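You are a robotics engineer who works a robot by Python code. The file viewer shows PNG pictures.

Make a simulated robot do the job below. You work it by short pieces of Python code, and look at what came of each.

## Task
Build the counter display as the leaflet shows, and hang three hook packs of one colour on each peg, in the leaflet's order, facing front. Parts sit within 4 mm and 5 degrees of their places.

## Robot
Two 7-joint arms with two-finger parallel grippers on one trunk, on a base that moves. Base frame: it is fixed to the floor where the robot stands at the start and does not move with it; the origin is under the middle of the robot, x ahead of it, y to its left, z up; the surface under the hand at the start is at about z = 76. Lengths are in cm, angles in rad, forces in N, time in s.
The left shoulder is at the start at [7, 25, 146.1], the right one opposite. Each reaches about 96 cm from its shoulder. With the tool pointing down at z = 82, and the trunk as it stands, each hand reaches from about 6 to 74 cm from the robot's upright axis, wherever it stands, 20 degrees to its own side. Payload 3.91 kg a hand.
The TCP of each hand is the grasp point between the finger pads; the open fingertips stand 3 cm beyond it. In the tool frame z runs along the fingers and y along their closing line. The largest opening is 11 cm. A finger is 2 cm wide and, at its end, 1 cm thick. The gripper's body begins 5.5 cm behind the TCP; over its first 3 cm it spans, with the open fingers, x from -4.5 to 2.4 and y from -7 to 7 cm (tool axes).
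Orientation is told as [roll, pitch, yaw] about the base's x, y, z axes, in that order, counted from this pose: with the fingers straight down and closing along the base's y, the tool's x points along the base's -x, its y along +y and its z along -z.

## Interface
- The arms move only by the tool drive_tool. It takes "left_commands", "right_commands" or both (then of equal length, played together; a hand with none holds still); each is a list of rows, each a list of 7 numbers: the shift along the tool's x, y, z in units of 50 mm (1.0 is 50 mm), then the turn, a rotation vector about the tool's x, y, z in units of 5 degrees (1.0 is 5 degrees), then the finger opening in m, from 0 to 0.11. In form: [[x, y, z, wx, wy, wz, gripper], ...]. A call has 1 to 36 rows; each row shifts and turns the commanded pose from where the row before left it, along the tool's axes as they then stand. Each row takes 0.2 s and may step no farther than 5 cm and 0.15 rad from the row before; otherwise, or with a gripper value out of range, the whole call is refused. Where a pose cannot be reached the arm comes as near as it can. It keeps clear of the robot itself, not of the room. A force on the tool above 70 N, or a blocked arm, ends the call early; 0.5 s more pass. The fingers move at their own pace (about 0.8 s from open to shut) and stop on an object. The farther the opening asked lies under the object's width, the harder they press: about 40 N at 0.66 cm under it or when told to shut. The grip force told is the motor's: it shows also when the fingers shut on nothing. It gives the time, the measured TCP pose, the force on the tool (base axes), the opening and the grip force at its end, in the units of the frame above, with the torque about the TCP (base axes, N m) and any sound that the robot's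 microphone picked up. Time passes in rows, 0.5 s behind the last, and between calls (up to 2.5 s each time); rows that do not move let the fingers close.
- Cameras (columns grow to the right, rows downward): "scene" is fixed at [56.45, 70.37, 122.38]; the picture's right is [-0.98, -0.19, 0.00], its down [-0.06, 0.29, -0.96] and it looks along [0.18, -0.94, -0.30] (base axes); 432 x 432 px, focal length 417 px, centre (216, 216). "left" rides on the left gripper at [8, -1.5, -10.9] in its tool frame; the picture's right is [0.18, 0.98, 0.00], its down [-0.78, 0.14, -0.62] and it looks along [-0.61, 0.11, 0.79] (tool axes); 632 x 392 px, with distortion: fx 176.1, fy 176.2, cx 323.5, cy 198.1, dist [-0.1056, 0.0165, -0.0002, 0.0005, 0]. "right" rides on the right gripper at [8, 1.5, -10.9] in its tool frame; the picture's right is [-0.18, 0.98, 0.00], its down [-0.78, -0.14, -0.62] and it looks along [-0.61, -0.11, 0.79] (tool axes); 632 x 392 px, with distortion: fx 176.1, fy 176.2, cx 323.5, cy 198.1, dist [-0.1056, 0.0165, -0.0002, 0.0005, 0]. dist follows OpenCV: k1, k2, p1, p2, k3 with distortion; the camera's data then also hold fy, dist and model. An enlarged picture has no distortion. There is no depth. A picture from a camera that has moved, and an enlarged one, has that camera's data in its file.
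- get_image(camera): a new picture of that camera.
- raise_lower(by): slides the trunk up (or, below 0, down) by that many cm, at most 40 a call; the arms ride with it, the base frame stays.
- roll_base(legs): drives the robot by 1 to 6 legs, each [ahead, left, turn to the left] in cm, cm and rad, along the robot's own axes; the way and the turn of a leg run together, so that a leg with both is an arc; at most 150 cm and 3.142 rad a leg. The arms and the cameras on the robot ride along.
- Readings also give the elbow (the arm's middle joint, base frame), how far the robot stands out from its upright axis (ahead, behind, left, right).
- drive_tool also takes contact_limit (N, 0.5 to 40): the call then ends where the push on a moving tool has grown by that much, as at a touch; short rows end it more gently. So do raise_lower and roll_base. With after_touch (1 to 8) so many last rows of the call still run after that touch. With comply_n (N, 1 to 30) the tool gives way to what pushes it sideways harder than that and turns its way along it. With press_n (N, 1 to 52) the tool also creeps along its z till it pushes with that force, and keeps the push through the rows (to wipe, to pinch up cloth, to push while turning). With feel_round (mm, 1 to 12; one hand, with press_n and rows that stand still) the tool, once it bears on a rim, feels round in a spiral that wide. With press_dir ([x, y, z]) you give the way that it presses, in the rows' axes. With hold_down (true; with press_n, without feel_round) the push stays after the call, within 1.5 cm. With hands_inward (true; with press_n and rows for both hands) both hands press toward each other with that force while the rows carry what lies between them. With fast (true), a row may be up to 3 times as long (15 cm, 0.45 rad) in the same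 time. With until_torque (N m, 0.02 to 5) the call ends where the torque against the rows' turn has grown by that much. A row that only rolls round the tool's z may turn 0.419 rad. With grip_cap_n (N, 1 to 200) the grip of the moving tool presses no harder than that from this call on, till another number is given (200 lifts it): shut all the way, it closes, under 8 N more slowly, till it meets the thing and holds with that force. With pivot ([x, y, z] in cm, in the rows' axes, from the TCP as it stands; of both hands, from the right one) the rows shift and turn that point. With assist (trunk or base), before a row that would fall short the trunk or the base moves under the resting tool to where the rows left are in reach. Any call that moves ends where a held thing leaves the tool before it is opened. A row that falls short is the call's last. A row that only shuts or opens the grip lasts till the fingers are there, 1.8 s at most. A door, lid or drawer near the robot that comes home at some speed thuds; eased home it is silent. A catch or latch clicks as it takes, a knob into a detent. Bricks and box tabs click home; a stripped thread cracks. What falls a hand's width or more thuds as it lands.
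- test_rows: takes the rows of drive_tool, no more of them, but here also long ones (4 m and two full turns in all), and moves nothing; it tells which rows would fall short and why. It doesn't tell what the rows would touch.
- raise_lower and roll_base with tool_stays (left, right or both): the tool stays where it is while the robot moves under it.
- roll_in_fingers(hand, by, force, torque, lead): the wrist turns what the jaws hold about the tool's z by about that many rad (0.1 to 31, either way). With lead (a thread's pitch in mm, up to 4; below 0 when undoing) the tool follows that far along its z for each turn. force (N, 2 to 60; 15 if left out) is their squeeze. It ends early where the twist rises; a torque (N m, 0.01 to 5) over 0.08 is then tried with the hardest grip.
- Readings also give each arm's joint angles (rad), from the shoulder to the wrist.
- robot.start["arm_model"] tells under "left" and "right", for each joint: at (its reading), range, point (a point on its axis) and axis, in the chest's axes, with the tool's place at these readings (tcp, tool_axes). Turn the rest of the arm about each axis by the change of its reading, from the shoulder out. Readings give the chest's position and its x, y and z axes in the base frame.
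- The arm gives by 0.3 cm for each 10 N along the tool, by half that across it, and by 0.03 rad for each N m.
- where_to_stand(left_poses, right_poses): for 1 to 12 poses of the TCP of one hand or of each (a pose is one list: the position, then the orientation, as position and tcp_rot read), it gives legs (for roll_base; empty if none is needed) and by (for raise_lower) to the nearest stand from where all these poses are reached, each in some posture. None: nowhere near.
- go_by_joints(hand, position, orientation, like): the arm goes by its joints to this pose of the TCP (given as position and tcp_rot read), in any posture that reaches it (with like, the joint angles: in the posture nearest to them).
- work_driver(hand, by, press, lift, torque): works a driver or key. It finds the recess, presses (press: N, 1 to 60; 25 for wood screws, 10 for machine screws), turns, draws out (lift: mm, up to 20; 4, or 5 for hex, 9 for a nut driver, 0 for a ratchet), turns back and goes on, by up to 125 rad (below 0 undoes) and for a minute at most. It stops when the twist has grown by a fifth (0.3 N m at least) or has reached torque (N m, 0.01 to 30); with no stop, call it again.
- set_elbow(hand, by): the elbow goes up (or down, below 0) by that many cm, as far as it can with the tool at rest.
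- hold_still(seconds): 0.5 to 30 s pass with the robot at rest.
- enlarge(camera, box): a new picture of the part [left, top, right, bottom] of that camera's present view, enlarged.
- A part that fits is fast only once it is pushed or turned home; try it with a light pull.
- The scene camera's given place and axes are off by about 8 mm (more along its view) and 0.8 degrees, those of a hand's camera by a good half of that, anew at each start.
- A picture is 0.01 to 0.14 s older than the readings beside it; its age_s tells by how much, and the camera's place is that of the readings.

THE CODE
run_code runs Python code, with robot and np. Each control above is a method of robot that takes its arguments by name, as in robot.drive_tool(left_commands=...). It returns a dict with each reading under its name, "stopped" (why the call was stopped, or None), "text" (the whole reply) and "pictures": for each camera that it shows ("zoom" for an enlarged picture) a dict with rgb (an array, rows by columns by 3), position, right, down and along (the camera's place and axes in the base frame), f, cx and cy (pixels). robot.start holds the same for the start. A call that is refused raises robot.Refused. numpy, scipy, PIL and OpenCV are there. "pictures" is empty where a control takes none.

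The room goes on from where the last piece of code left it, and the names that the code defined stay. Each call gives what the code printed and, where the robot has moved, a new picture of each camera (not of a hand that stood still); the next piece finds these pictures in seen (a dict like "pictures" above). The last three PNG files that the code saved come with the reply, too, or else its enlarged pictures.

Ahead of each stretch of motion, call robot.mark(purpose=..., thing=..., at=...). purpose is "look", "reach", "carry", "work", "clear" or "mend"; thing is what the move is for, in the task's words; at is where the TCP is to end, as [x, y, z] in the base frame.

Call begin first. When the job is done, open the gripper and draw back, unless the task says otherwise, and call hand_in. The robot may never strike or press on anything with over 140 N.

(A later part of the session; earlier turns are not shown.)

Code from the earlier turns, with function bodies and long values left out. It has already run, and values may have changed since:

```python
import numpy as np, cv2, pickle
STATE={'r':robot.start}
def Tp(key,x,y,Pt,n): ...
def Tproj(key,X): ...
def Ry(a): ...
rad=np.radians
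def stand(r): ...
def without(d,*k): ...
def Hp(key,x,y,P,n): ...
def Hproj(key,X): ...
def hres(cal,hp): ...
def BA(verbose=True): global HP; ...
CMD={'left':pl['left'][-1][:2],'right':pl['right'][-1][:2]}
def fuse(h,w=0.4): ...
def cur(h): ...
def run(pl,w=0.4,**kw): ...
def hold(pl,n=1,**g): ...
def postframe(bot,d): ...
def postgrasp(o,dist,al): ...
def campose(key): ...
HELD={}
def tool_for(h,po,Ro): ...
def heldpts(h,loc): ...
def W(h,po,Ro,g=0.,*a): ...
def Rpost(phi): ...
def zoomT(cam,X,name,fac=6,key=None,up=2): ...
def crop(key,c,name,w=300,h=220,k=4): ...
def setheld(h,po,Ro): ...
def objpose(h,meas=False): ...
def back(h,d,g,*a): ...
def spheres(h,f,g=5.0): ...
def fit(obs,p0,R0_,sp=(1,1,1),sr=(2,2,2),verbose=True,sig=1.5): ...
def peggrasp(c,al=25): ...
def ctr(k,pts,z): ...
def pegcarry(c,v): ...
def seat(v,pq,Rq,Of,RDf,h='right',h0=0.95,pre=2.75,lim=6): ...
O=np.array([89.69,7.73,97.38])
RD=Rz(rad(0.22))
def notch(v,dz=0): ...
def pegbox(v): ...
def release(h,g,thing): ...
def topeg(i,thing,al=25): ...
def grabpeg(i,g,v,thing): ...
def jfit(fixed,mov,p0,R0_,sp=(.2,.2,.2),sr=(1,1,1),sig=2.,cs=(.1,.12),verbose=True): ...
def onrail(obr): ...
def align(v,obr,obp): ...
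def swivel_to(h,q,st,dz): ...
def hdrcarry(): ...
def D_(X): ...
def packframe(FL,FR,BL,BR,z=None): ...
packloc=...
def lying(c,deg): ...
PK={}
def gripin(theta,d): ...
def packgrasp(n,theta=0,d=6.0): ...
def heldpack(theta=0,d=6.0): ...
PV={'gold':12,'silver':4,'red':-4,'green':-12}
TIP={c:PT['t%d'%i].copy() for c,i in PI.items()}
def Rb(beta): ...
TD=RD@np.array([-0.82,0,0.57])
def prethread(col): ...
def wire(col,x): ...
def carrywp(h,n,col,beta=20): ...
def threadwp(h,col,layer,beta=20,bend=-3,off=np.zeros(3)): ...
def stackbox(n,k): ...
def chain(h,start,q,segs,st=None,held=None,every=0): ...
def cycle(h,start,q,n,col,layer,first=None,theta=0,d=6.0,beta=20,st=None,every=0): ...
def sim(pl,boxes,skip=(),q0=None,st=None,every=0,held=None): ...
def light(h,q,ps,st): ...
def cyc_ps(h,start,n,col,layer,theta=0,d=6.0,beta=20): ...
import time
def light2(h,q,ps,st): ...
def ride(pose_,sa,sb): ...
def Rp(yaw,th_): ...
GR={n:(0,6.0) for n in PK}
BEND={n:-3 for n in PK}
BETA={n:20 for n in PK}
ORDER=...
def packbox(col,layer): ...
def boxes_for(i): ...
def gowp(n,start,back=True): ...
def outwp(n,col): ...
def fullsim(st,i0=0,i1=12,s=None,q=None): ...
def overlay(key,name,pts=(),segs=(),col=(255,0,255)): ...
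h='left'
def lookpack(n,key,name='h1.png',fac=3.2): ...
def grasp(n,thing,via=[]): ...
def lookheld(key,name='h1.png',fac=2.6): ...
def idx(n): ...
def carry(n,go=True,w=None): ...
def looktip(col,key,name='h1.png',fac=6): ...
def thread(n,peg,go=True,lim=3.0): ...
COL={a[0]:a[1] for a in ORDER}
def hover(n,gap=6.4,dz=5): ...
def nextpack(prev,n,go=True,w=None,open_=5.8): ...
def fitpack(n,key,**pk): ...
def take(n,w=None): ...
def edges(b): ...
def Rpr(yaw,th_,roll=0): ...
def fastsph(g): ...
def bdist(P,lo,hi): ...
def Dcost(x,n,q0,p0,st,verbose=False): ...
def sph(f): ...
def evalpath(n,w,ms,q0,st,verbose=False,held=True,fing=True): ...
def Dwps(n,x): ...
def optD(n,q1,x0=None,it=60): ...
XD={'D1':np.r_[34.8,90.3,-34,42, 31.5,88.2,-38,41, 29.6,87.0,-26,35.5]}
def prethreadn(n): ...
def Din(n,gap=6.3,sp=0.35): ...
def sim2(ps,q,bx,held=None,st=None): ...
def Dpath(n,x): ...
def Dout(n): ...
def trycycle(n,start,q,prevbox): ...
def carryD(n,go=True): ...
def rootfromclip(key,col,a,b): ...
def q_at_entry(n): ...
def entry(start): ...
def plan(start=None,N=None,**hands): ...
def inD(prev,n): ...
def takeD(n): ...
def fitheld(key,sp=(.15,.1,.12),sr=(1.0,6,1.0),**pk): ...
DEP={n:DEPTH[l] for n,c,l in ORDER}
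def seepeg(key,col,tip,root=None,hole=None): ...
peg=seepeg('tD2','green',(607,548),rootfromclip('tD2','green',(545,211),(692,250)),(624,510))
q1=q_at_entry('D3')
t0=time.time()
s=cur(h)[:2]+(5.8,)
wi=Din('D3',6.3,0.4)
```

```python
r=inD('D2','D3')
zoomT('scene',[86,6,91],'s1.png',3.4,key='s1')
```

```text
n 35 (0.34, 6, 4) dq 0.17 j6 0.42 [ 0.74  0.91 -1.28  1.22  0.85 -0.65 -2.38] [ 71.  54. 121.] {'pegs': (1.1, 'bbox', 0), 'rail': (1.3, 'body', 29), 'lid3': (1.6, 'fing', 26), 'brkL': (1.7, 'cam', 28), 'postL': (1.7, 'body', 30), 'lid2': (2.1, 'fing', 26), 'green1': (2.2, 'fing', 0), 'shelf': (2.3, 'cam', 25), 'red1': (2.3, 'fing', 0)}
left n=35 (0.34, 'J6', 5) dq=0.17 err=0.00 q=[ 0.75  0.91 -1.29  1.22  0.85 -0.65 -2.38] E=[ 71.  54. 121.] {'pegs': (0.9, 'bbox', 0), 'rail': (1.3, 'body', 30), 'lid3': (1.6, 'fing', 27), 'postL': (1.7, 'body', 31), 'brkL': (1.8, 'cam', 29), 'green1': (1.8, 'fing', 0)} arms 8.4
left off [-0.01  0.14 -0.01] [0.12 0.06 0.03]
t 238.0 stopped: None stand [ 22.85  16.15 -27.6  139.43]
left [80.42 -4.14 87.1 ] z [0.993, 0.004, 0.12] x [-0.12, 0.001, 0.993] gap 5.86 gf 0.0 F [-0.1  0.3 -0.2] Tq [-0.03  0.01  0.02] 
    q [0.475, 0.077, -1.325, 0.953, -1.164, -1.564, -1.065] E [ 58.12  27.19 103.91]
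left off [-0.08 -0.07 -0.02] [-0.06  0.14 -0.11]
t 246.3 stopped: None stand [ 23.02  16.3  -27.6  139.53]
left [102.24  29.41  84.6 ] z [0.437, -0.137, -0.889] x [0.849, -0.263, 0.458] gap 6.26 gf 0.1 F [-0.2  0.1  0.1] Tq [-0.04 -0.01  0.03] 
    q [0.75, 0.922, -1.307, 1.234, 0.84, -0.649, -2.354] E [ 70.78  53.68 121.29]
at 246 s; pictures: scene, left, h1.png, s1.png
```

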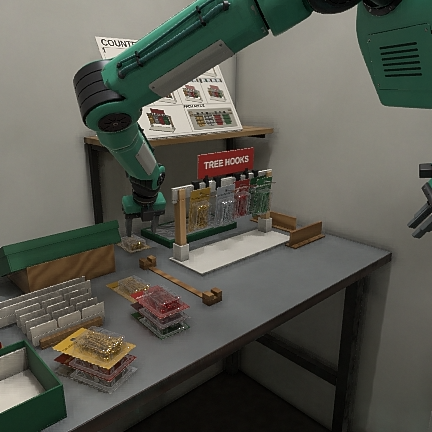

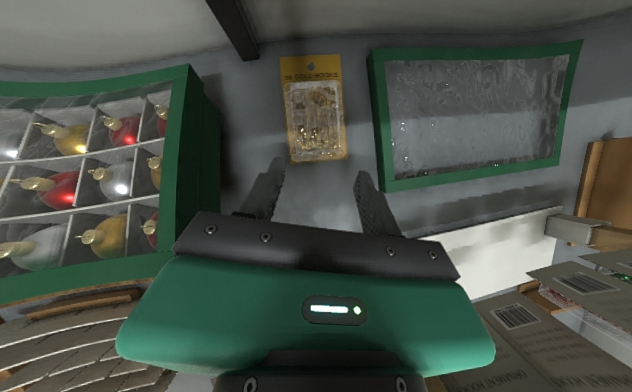

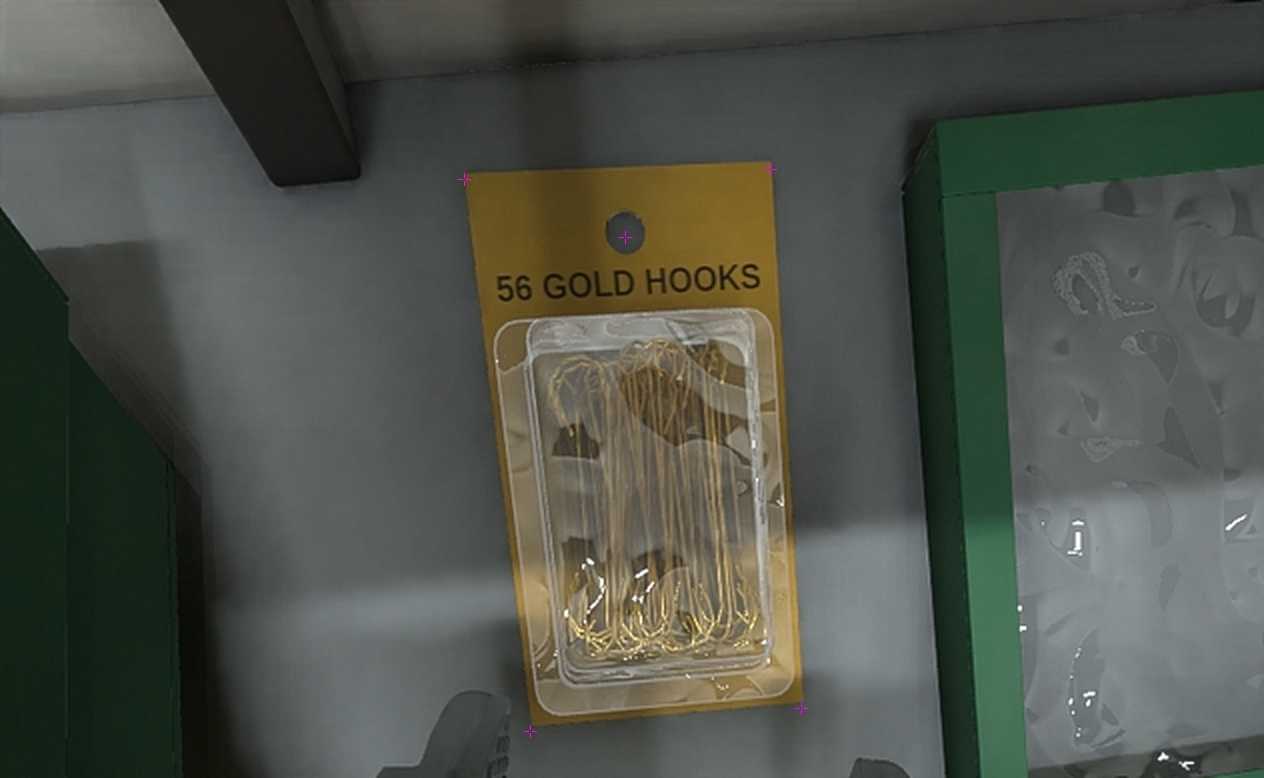

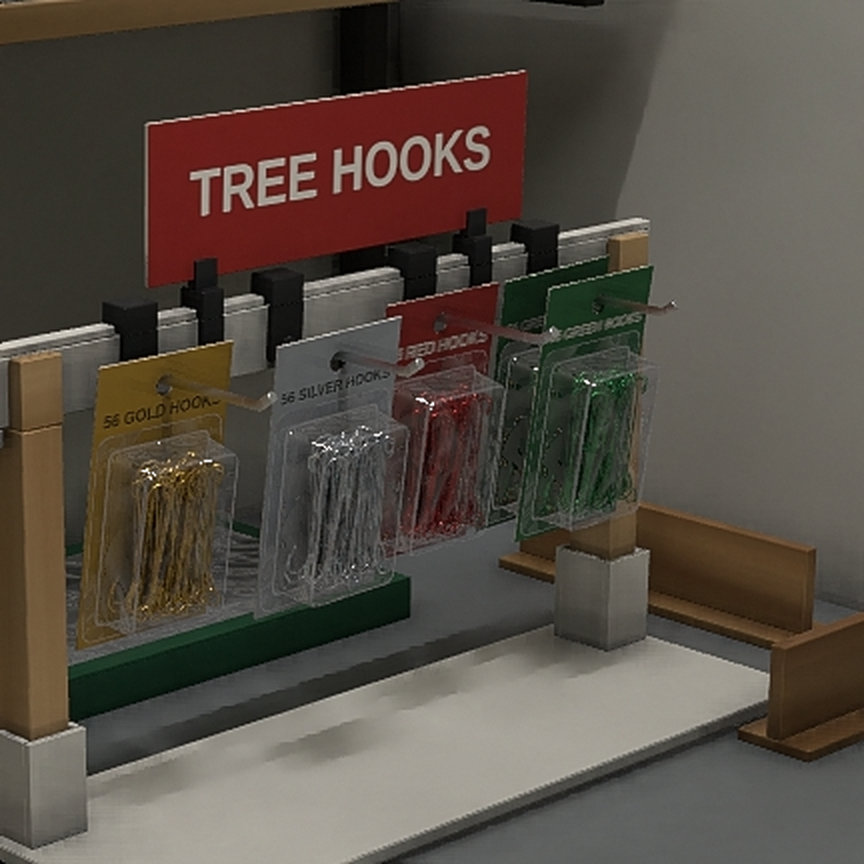

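```python
def holedepth(key,col,x,y):
    X=Tp(key,x,y,O+RD@[0,PV[col],0],RD[:,1]); return (RD.T@(O-X))[0].round(2),X.round(2)
print([holedepth('s1',*a) for a in [('gold',165,384),('silver',339,361),('red',440,322),('green',599,302)]])
fitpack('D3','hD3',TL=(466,173),TR=(772,161),BL=(532,726),BR=(802,703),H=(625,232))
r=takeD('D3')
```

```text
[(np.float64(2.21), array([87.43, 19.72, 95.2 ])), (np.float64(3.85), array([85.82, 11.72, 95.11])), (np.float64(1.86), array([87.84,  3.72, 95.17])), (np.float64(3.99), array([85.75, -4.29, 95.2 ]))]
fit [115.63  28.08  76.15] d [ 0.14 -0.04 -0.01] [-0.16 -0.13  0.06] sd [0.02 0.02 0.05] [0.41 0.43 0.15] res [-1, 0, 0, 1, 0, 0, 0, 0, 1, -1]
D3 [115.59  28.2   76.12] -2.719699863446024
left off [-0.1   0.1  -0.02] [ 0.16 -0.11  0.25]
t 249.4 stopped: None stand [ 23.04  16.25 -27.6  139.53]
left [106.27  28.74  79.59] z [0.311, -0.011, -0.95] x [0.95, -0.042, 0.311] gap 6.26 gf 0.1 F [-0.26  0.18 -0.2 ] Tq [-0.03 -0.03  0.03] 
    q [0.815, 0.665, -1.271, 0.77, 1.052, -0.763, -2.461] E [ 73.08  44.27 117.69]
left off [-0.08  0.08  0.03] [-0.02  0.26  0.32]
t 250.8 stopped: None stand [ 23.03  16.26 -27.6  139.53]
left [106.27  28.74  79.64] z [0.305, -0.013, -0.952] x [0.952, -0.039, 0.305] gap 4.92 gf 11.8 F [0.52 0.14 0.2 ] Tq [ 0.03 -0.    0.01] 
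    q [0.815, 0.665, -1.269, 0.768, 1.059, -0.768, -2.468] E [ 73.08  44.27 117.69]
at 251 s; pictures: scene, left, h1.png
```

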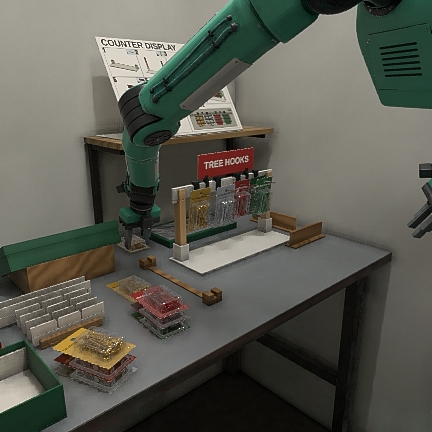

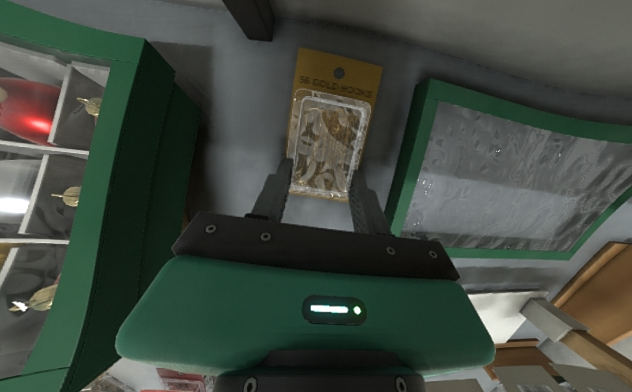

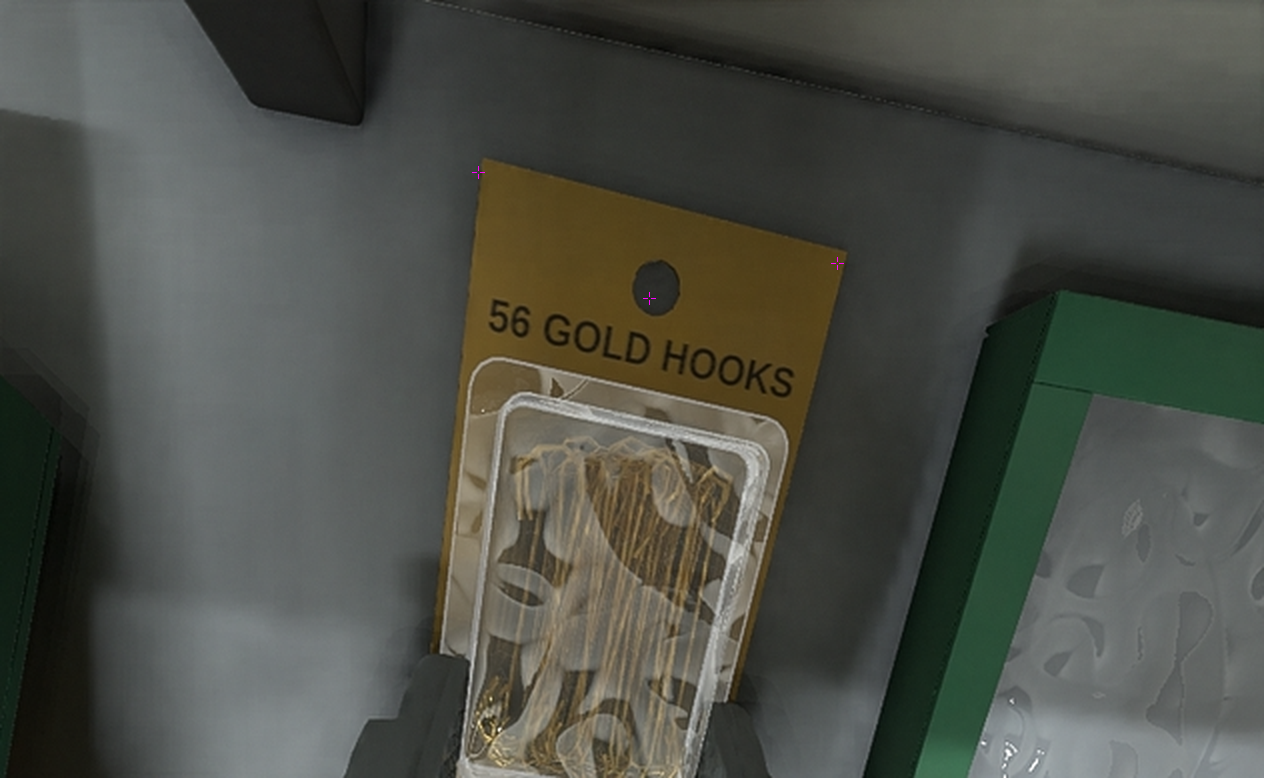

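```python
fitheld('gD3',TL=(484,158),TR=(848,252),H=(656,288))
r=carryD('D3')
```

```text
held [ 7.68 -0.01  6.16] d [-0.03 -0.03  0.03] [-0.24  0.26  0.06] res [-1.0, 0.0, -0.0, 0.0, 1.0, -1.0]
pack [115.55  28.24  76.12] [ 1.   -0.05  0.  ] bottom [104.68  28.77  76.07]
n 36 (0.33, 4, 26) dq 0.17 j6 0.42 [ 0.14  0.64 -1.24  1.71 -1.12 -1.6  -1.15] [ 56.  53. 107.] {'h-table': (0.3, 0), 'table': (0.7, 'fing', 0), 'h-w1': (0.8, 35), 'h-leg': (1.2, 0), 'rail': (1.3, 'body', 11), 'lid3': (1.6, 'fing', 14), 'brkL': (1.7, 'cam', 13), 'postL': (1.7, 'body', 10), 'shelf': (2.0, 'fore', 0), 'lid2': (2.1, 'fing', 14)}
left off [-0.03 -0.01 -0.05] [0.14 0.19 0.1 ]
t 259.1 stopped: None stand [ 22.8   16.33 -27.6  139.46]
left [73.41 19.57 88.68] z [0.997, 0.01, -0.078] x [0.078, -0.001, 0.997] gap 4.92 gf 10.8 F [ 0.32 -0.76 -0.4 ] Tq [-0.03  0.   -0.02] 
    q [0.143, 0.648, -1.255, 1.717, -1.112, -1.609, -1.155] E [ 55.84  52.75 106.83]
hole px [618.7  508.63] tip px [589.8  492.39] hole [80.15 19.63 95.86]
at 259 s; pictures: scene, left, h1.png
```

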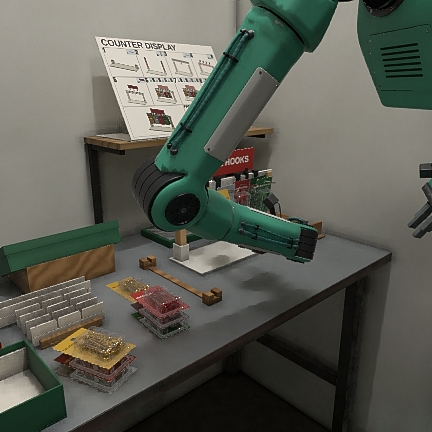

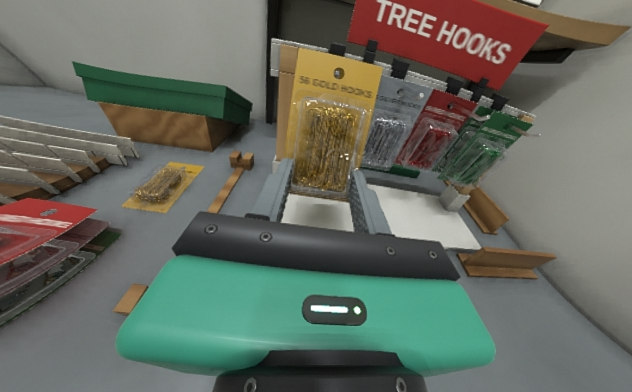

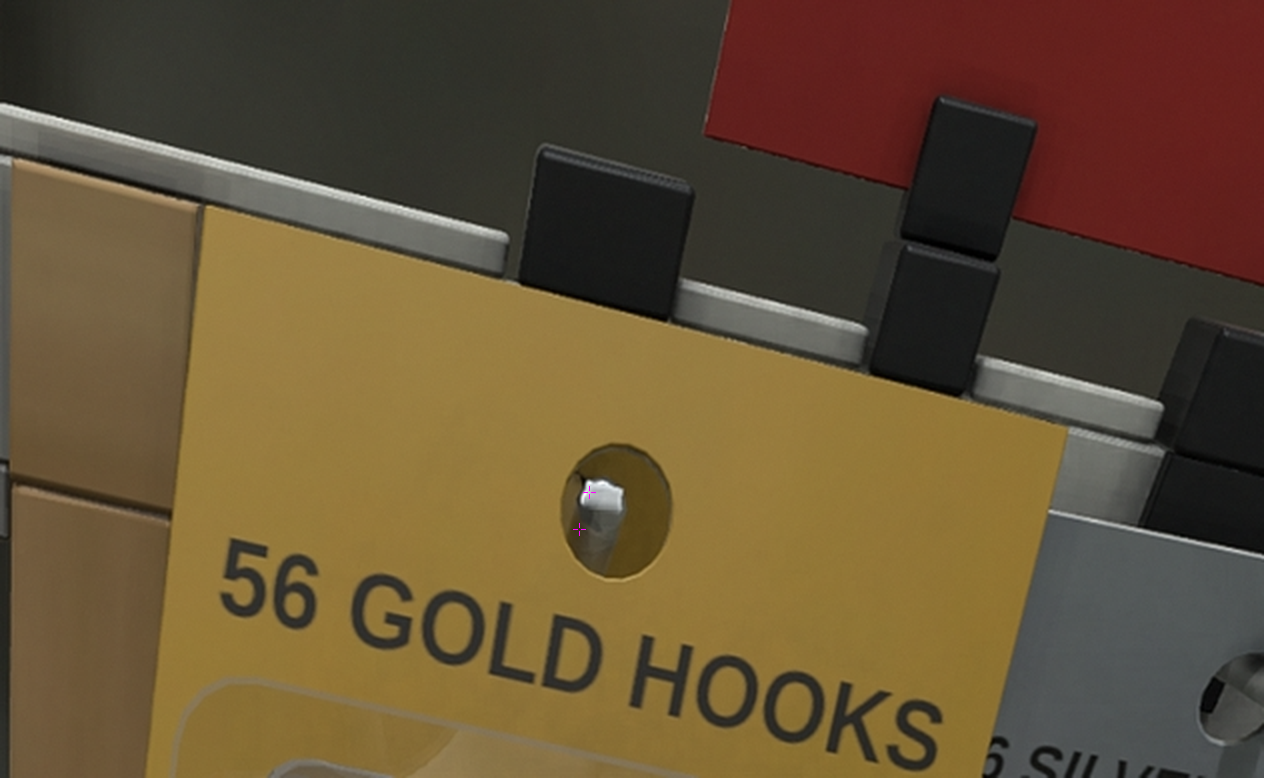

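```python
DEP['D3']=4.2
peg=seepeg('tD3','gold',(602,503),rootfromclip('tD3','gold',(538,148),(695,187)),(616,510))
r=thread('D3',peg); looktip('gold','eD3',fac=3)
```

```text
clip top [88.83 19.65 98.07]
hole d [-0.01 -0.02 -0.  ]
meas tip [81.18 19.6  95.8 ] [ 0.03 -0.12 -0.05] root [88.81 19.65 95.36] [ 0.03 -0.07 -0.14] cmd-meas [-0.04  0.11  0.04]
tip [81.14 19.71 95.84] knee [81.86 19.72 95.32] root [88.77 19.77 95.43] hole now [80.14 19.66 95.9 ]
left n=11 (0.4, 'J6', 0) dq=0.06 err=0.00 q=[ 0.25  0.56 -1.26  1.36 -1.28 -1.59 -0.94] E=[ 58.  48. 106.] {'held-silver1': (1.1, 11), 'table': (1.5, 'wrist', 11)} arms 22.1
[[80.14 80.53 80.93 81.28 81.64 81.97 82.57 83.23 83.88 84.52 85.14 85.43]
 [19.66 19.68 19.71 19.71 19.72 19.72 19.72 19.73 19.73 19.74 19.74 19.74]
 [95.9  95.94 95.91 95.68 95.44 95.3  95.32 95.32 95.31 95.29 95.24 95.21]]
left off [-0.05 -0.18 -0.17] [0.12 0.03 0.01]
t 262.9 stopped: None stand [ 22.81  16.32 -27.6  139.46]
left [80.76 19.49 86.36] z [0.983, 0.008, 0.186] x [-0.186, -0.002, 0.983] gap 4.92 gf 11.4 F [0.04 1.28 0.5 ] Tq [-0.01 -0.06  0.02] 
    q [0.237, 0.564, -1.248, 1.365, -1.29, -1.593, -0.948] E [ 57.54  48.62 106.02]
hole px [609.08 481.18] tip px [657.72 314.98] hole [85.39 19.55 95.04]
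at 263 s; pictures: scene, left, h1.png
```

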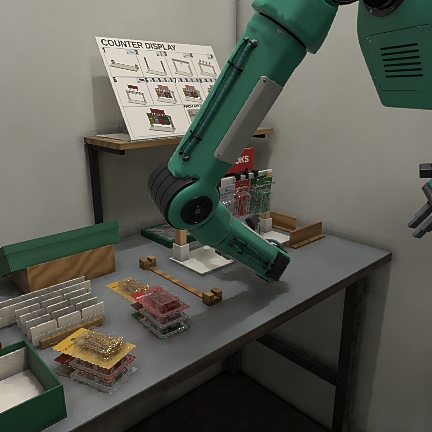

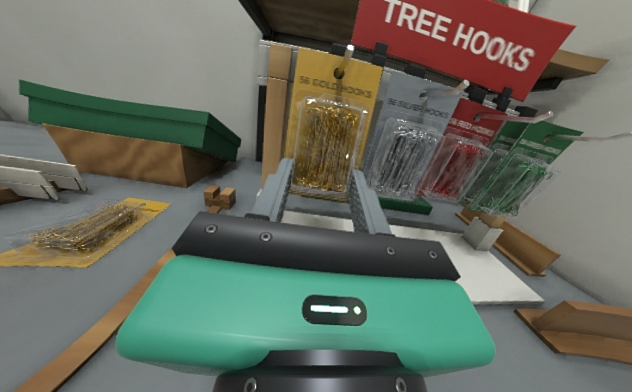

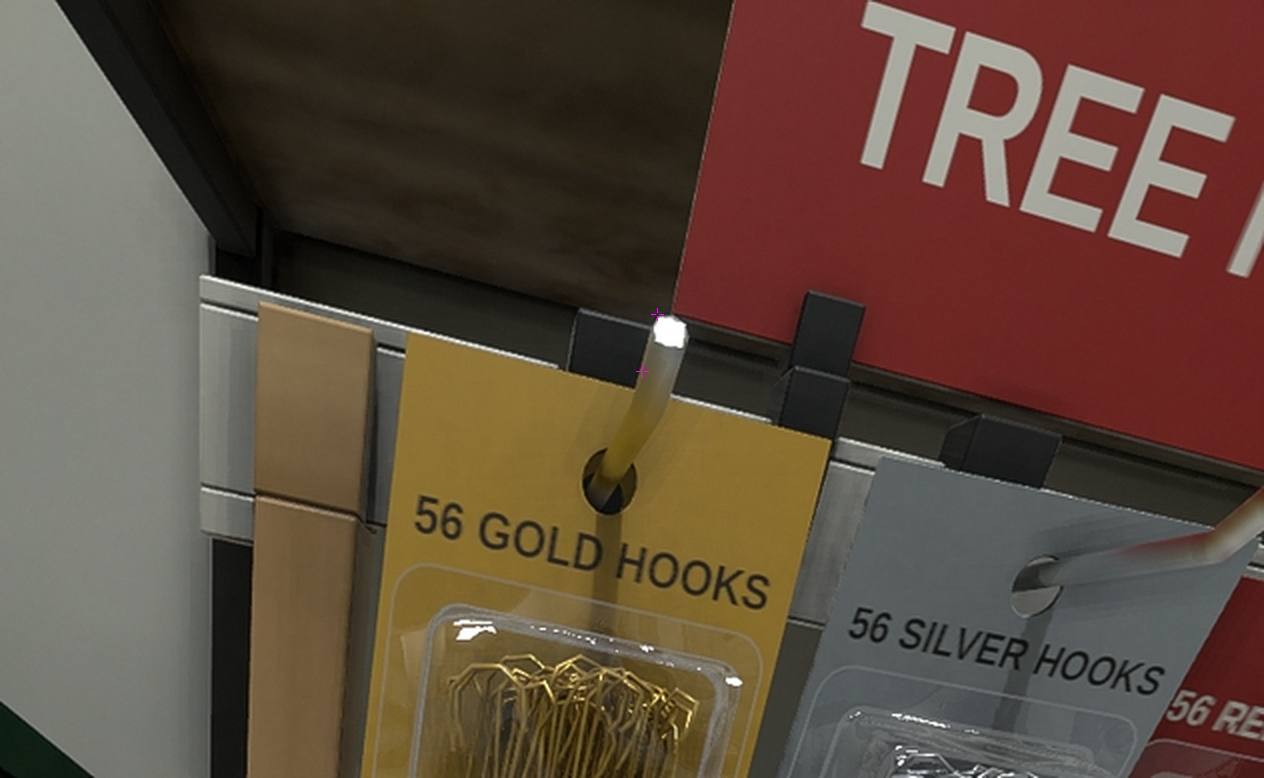

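```python
def tohover(n):
    p,R=CMD[h]; el=np.degrees(np.arcsin(R[2,2])); R2=Ry(rad(max(el,0)+8))@R
    return [(p-4*R[:,2]*[1,1,0]+[0,0,0.2],R,5.8,0.5,2),(np.array([min(p[0]-7,74.),p[1]+2.5,max(p[2],89)+1]),R2,5.8,1,4),hover(n)]
def check(prev,n):
    s=cur(h)[:2]+(5.8,); return sim2(plan(start={h:s},left=tohover(n))[h],np.array(STATE['r']['left_joint angles']),without(boxes_for(idx(n)-1),COL[prev]+str(ORDER[idx(prev)][2])))
check('D3','B1')
r=nextpack('D3','B1',w=tohover('B1')); lookpack('B1','hB1',fac=3)
```

```text
n 20 (0.33, 4, 12) dq 0.20 j6 0.73 [ 0.11  1.54 -1.15  2.07  0.86 -0.73 -1.87] [ 60.  70. 137.] {'gold1': (1.6, 'fing', 0), 'silver1': (1.8, 'fing', 0), 'table': (1.9, 'wrist', 0)}
left n=20 (0.33, 'J4', 13) dq=0.20 err=0.00 q=[ 0.11  1.54 -1.15  2.07  0.86 -0.73 -1.87] E=[ 60.  70. 137.] {'gold1': (1.3, 'fing', 0), 'table': (1.5, 'wrist', 0), 'silver1': (1.6, 'fing', 0)} arms 23.6
left off [-0.05 -0.16 -0.18] [-0.06 -0.08  0.  ]
t 263.6 stopped: None stand [ 22.82  16.33 -27.6  139.46]
left [80.76 19.51 86.35] z [0.982, 0.008, 0.188] x [-0.188, 0.001, 0.982] gap 5.83 gf 0.1 F [-0.14  0.52 -0.2 ] Tq [-0.01  0.   -0.02] 
    q [0.237, 0.562, -1.248, 1.363, -1.292, -1.595, -0.944] E [ 57.54  48.62 106.02]
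left off [-0.    0.05 -0.03] [-0.12 -0.11  0.2 ]
t 268.5 stopped: None stand [ 22.88  16.42 -27.6  139.32]
left [67.25 47.4  89.06] z [0.002, -0.002, -1.0] x [0.999, -0.047, 0.002] gap 6.4 gf 0.1 F [ 0.44  0.08 -0.2 ] Tq [0.01 0.01 0.03] 
    q [0.117, 1.546, -1.169, 2.073, 0.838, -0.719, -1.843] E [ 60.1   69.57 136.76]
at 269 s; pictures: scene, left, h1.png
```

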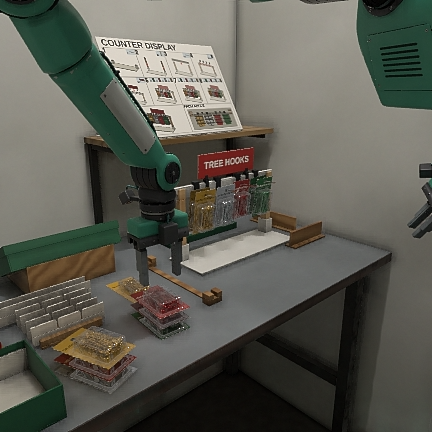

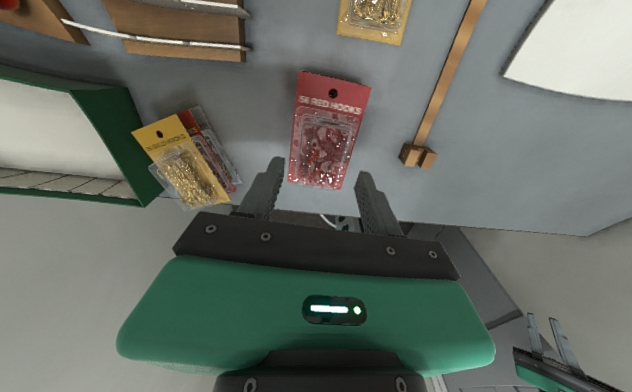

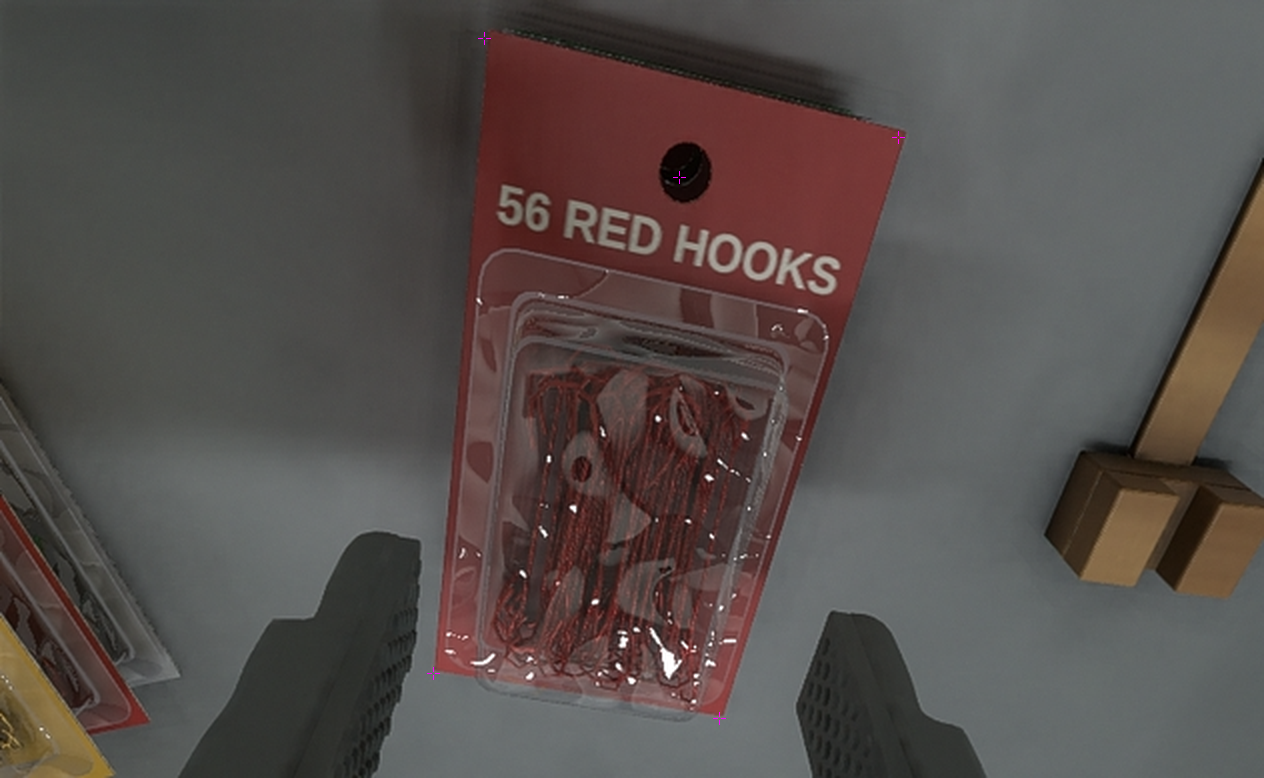

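```python
fitpack('B1','hB1',TL=(489,32),TR=(906,132),BL=(435,671),BR=(725,715),H=(685,172))
def prethread(col): return TIP[col]+TD*0.9+[0,-0.05,-0.03]
def drycarry(n):
    keep=HELD[h]; HELD[h]=heldpack(*GR[n]); g=packgrasp(n,*GR[n]); i=idx(n)
    ps=plan(start={h:cur(h)},left=[g+(6.4,)])[h]; q=light2(h,np.array(STATE['r']['left_joint angles']),ps,stand(STATE['r']))[0]
    sim2(plan(start={h:g+(0,)},left=outwp(n,COL[n]))[h],q,boxes_for(i),heldpts(h,packloc)); HELD[h]=keep
drycarry('B1')
```

```text
fit [73.35 46.97 80.81] d [ 0.1  -0.08  0.05] [ 0.07 -0.09  0.03] sd [0.01 0.01 0.06] [0.42 0.32 0.13] res [0, 0, -1, 0, 2, 0, -1, 1, 0, 0]
B1 [73.14 47.07 80.79] -2.9939877264232786
n 19 (0.29, 6, 14) dq 0.15 j6 0.71 [ 0.44  0.39 -1.33  1.68 -0.68 -1.65 -1.38] [ 62.  40. 105.] {'h-B': (0.4, 0), 'h-w3': (0.6, 18), 'B': (0.7, 'fing', 0), 'h-green2': (2.3, 18)}
at 269 s; pictures: none, as the robot has not moved
```

```python
DEP.update(B1=4.4,B2=4.1); BEND.update(B1=-5,B2=-5)
r=take('B1')
```

```text
left off [0.03 0.03 0.01] [-0.12 -0.11  0.3 ]
t 271.0 stopped: None stand [ 22.89  16.43 -27.6  139.32]
left [67.18 47.42 84.13] z [0.002, -0.002, -1.0] x [0.999, -0.047, 0.002] gap 6.4 gf 0.1 F [ 0.42 -0.06  0.3 ] Tq [-0.02  0.01 -0.03] 
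    q [0.098, 1.435, -1.185, 1.953, 0.789, -0.702, -1.85] E [ 60.28  68.89 132.37]
left off [ 0.02 -0.01  0.03] [ 0.02 -0.15 -0.16]
t 272.3 stopped: None stand [ 22.88  16.42 -27.6  139.32]
left [67.17 47.38 84.15] z [0.003, -0.0, -1.0] x [0.999, -0.054, 0.003] gap 4.94 gf 10.1 F [ 0.24 -0.32  0.4 ] Tq [-0.04  0.01  0.02] 
    q [0.098, 1.433, -1.185, 1.955, 0.785, -0.705, -1.854] E [ 60.28  68.89 132.37]
left n=19 (0.29, 'J6', 15) dq=0.15 err=0.00 q=[ 0.44  0.39 -1.33  1.68 -0.68 -1.65 -1.38] E=[ 62.  40. 105.] {'held-B': (0.1, 0), 'B': (0.4, 'fing', 0)} arms 11.2
left off [-0.04 -0.03  0.03] [-0.18  0.04 -0.19]
t 277.1 stopped: None stand [ 22.87  16.2  -27.6  139.46]
left [75.22  3.62 91.86] z [0.939, -0.001, -0.343] x [0.343, 0.003, 0.939] gap 4.94 gf 10.0 F [ 0.32 -0.26  0.1 ] Tq [-0.02 -0.02 -0.01] 
    q [0.431, 0.401, -1.33, 1.689, -0.684, -1.655, -1.381] E [ 61.8   40.09 105.53]
hole px [621.99 510.8 ] tip px [577.55 524.44] hole [80.4   3.64 96.36]
at 277 s; pictures: scene, left, h1.png
```

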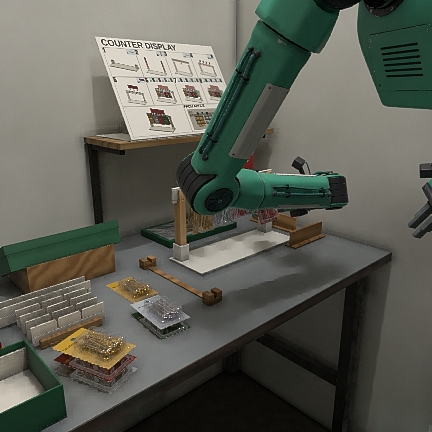

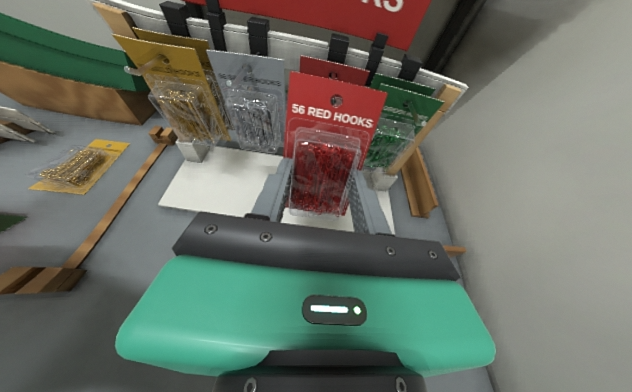

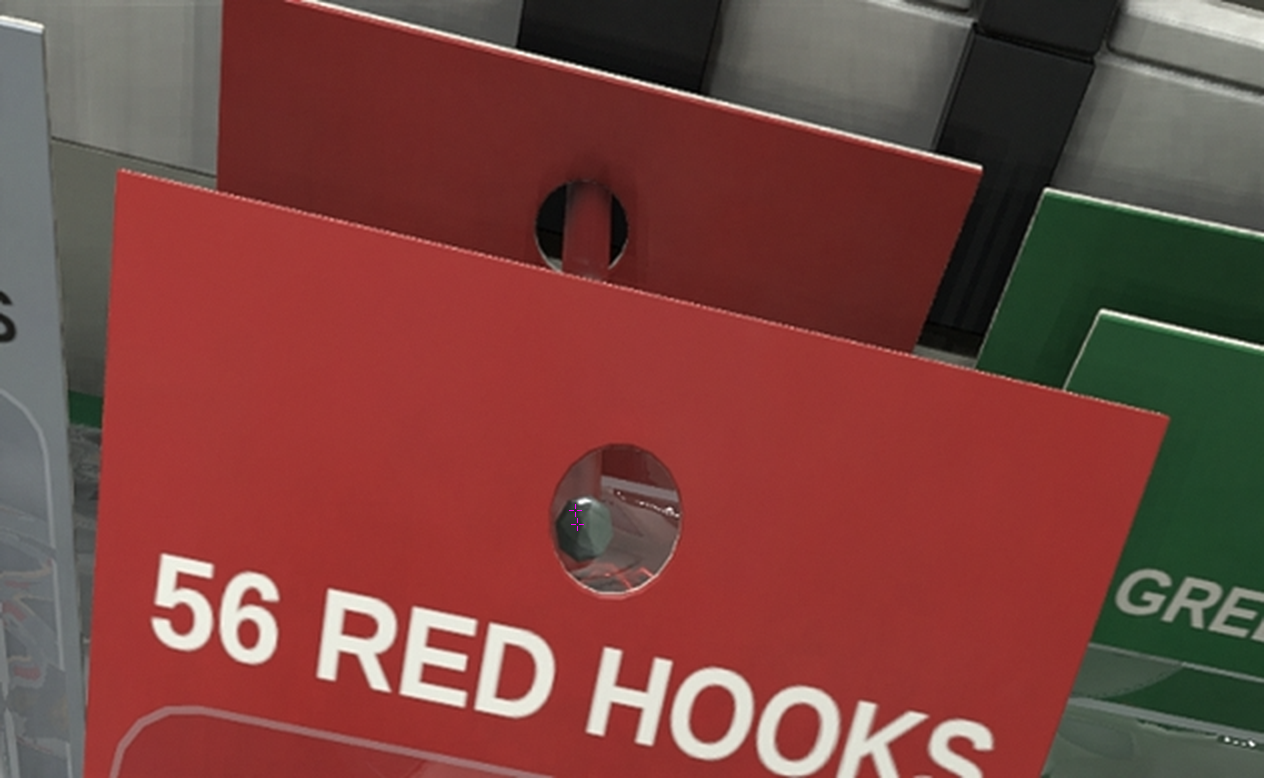

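```python
def rootfromwire(key,xy,depth):
    X=Tp(key,xy[0],xy[1],O-[depth,0,0],[1,0,0]); print('wire',X); return tuple(Tproj(key,X+[depth-0.86,0,0.012*(depth-0.86)])[0])
peg=seepeg('tB1','red',(585,529),rootfromwire('tB1',(589,203),1.9),(618,521))
r=thread('B1',peg); looktip('red','eB1',fac=3)
```

```text
wire [87.79  3.7  95.35]
hole d [-0.06 -0.01  0.  ]
meas tip [81.13  3.66 95.86] [-0.05 -0.06  0.01] root [88.79  3.7  95.37] [-0.05 -0.03 -0.13] cmd-meas [ 0.08  0.14 -0.09]
tip [81.2   3.81 95.76] knee [81.92  3.81 95.24] root [88.87  3.86 95.29] hole now [80.41  3.67 96.28]
left n=15 (0.36, 'J6', 0) dq=0.05 err=0.00 q=[ 0.5   0.32 -1.43  1.23 -1.02 -1.61 -1.09] E=[ 62.  36. 106.] {'held-silver1': (0.9, 15), 'held-green1': (1.1, 14), 'held-green2': (1.1, 6)} arms 14.6
[[80.41 80.7  81.03 81.37 81.71 81.99 82.35 82.73 83.11 83.48 83.83 84.18 84.52 84.86 85.18 85.33]
 [ 3.67  3.75  3.8   3.81  3.81  3.81  3.81  3.82  3.82  3.82  3.83  3.83  3.83  3.83  3.84  3.84]
 [96.28 96.06 95.82 95.59 95.36 95.22 95.25 95.27 95.29 95.29 95.28 95.26 95.23 95.18 95.13 95.1 ]]
left off [-0.1  -0.05  0.07] [-0.04 -0.03 -0.04]
t 281.0 stopped: None stand [ 22.89  16.18 -27.6  139.46]
left [82.43  3.77 88.97] z [0.996, 0.003, 0.088] x [-0.088, 0.0, 0.996] gap 4.94 gf 9.6 F [ 0.18 -0.24 -0.4 ] Tq [-0.01  0.02 -0.02] 
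    q [0.496, 0.321, -1.415, 1.244, -1.037, -1.614, -1.096] E [ 62.45  35.86 105.66]
hole px [624.59 487.33] tip px [664.19 434.04] hole [85.22  3.79 95.17]
at 281 s; pictures: scene, left, h1.png
```

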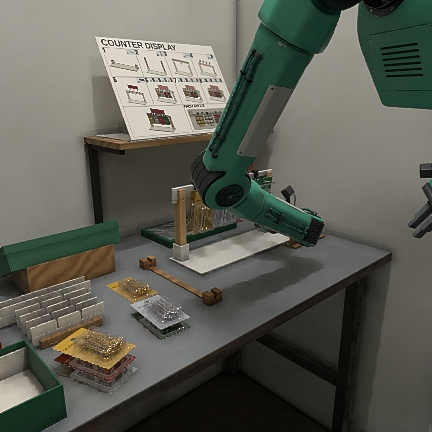

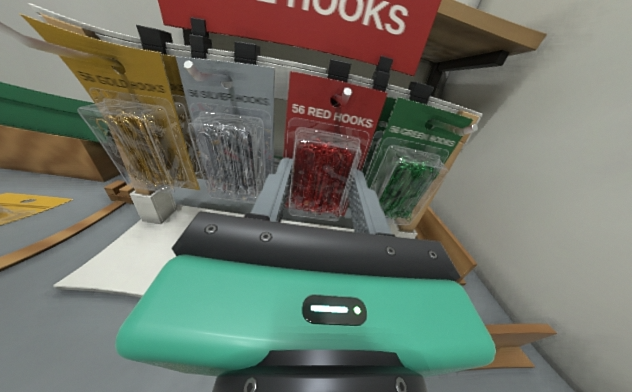

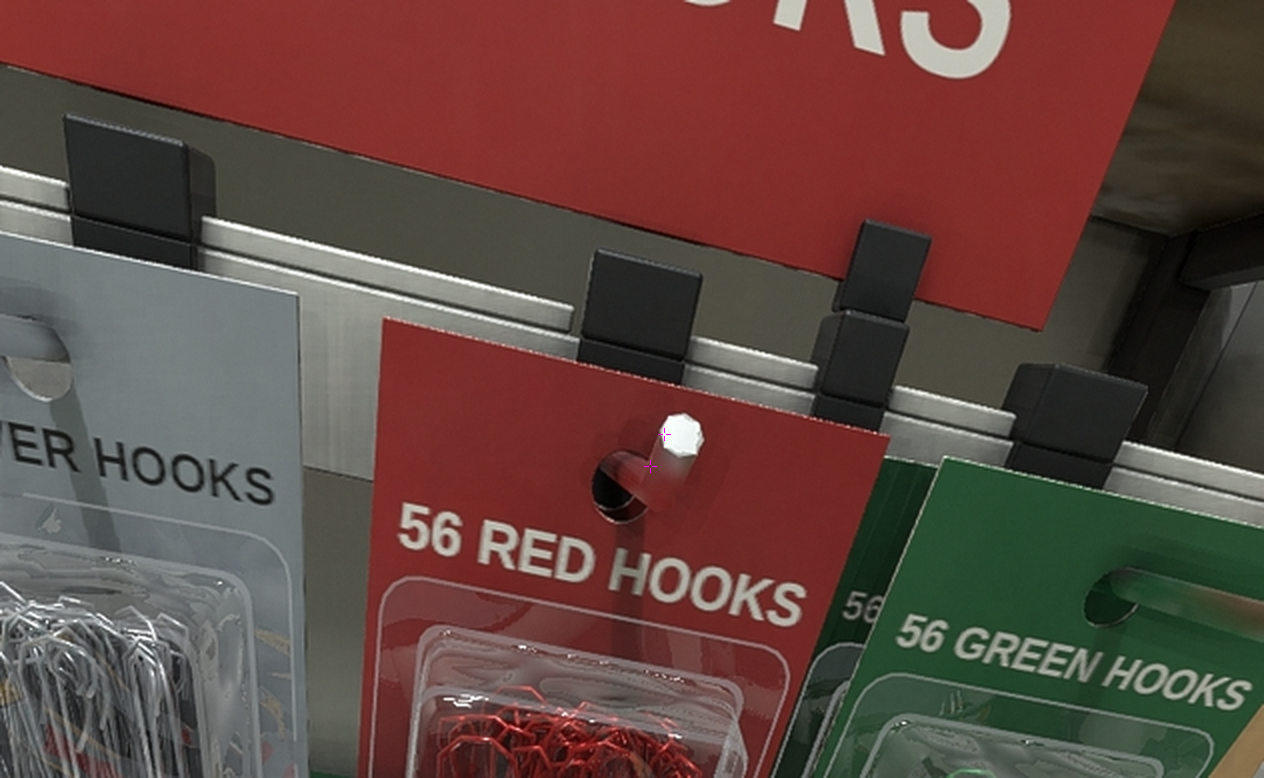

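```python
def tohover(n):
    p,R=CMD[h]; el=np.degrees(np.arcsin(R[2,2])); R2=Ry(rad(max(el,0)+8))@R
    return [(p-3.5*R[:,2]*[1,1,0]+[0,0,0.2],R,5.8,0.5,1.5),(np.array([min(p[0]-6.5,74.5),p[1]+2,max(p[2],89)+0.7]),R2,5.8,1,4),hover(n)]
check('B1','B2')
r=nextpack('B1','B2',w=tohover('B2')); lookpack('B2','hB2',fac=3)
zoomT('scene',[86,6,91],'s1.png',3.4,key='s1')
```

```text
n 19 (0.34, 6, 2) dq 0.18 j6 0.71 [ 0.23  1.49 -1.3   2.01  0.83 -0.71 -1.85] [ 61.  70. 135.] {'red1': (0.0, 'fing', 0), 'silver1': (0.4, 'fing', 0), 'green2': (0.4, 'fing', 0), 'green1': (0.6, 'fing', 0)}
left n=19 (0.34, 'J6', 3) dq=0.18 err=0.00 q=[ 0.24  1.49 -1.31  2.01  0.83 -0.71 -1.85] E=[ 61.  70. 135.] {'red1': (-0.3, 'fing', 0), 'green2': (0.4, 'fing', 0), 'silver1': (0.5, 'fing', 0), 'green1': (0.7, 'fing', 0)} arms 14.7
left off [-0.09 -0.01 -0.04] [-0.03 -0.03  0.13]
t 281.3 stopped: None stand [ 22.89  16.19 -27.6  139.46]
left [82.44  3.8  88.86] z [0.996, 0.006, 0.088] x [-0.088, -0.0, 0.996] gap 5.83 gf 0.0 F [-0.26 -0.32 -0.1 ] Tq [-0.03  0.    0.01] 
    q [0.494, 0.319, -1.415, 1.241, -1.037, -1.613, -1.094] E [ 62.45  35.86 105.66]
left off [ 0.   -0.03  0.04] [ 0.05 -0.23  0.03]
t 286.4 stopped: None stand [ 22.95  16.46 -27.6  139.47]
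left [67.26 47.33 86.83] z [0.004, 0.001, -1.0] x [0.999, -0.05, 0.004] gap 6.42 gf 0.0 F [ 1.22 -0.46 -0.5 ] Tq [0.04 0.01 0.01] 
    q [0.23, 1.497, -1.306, 2.021, 0.806, -0.712, -1.833] E [ 60.38  69.28 134.95]
at 286 s; pictures: scene, left, h1.png, s1.png
```

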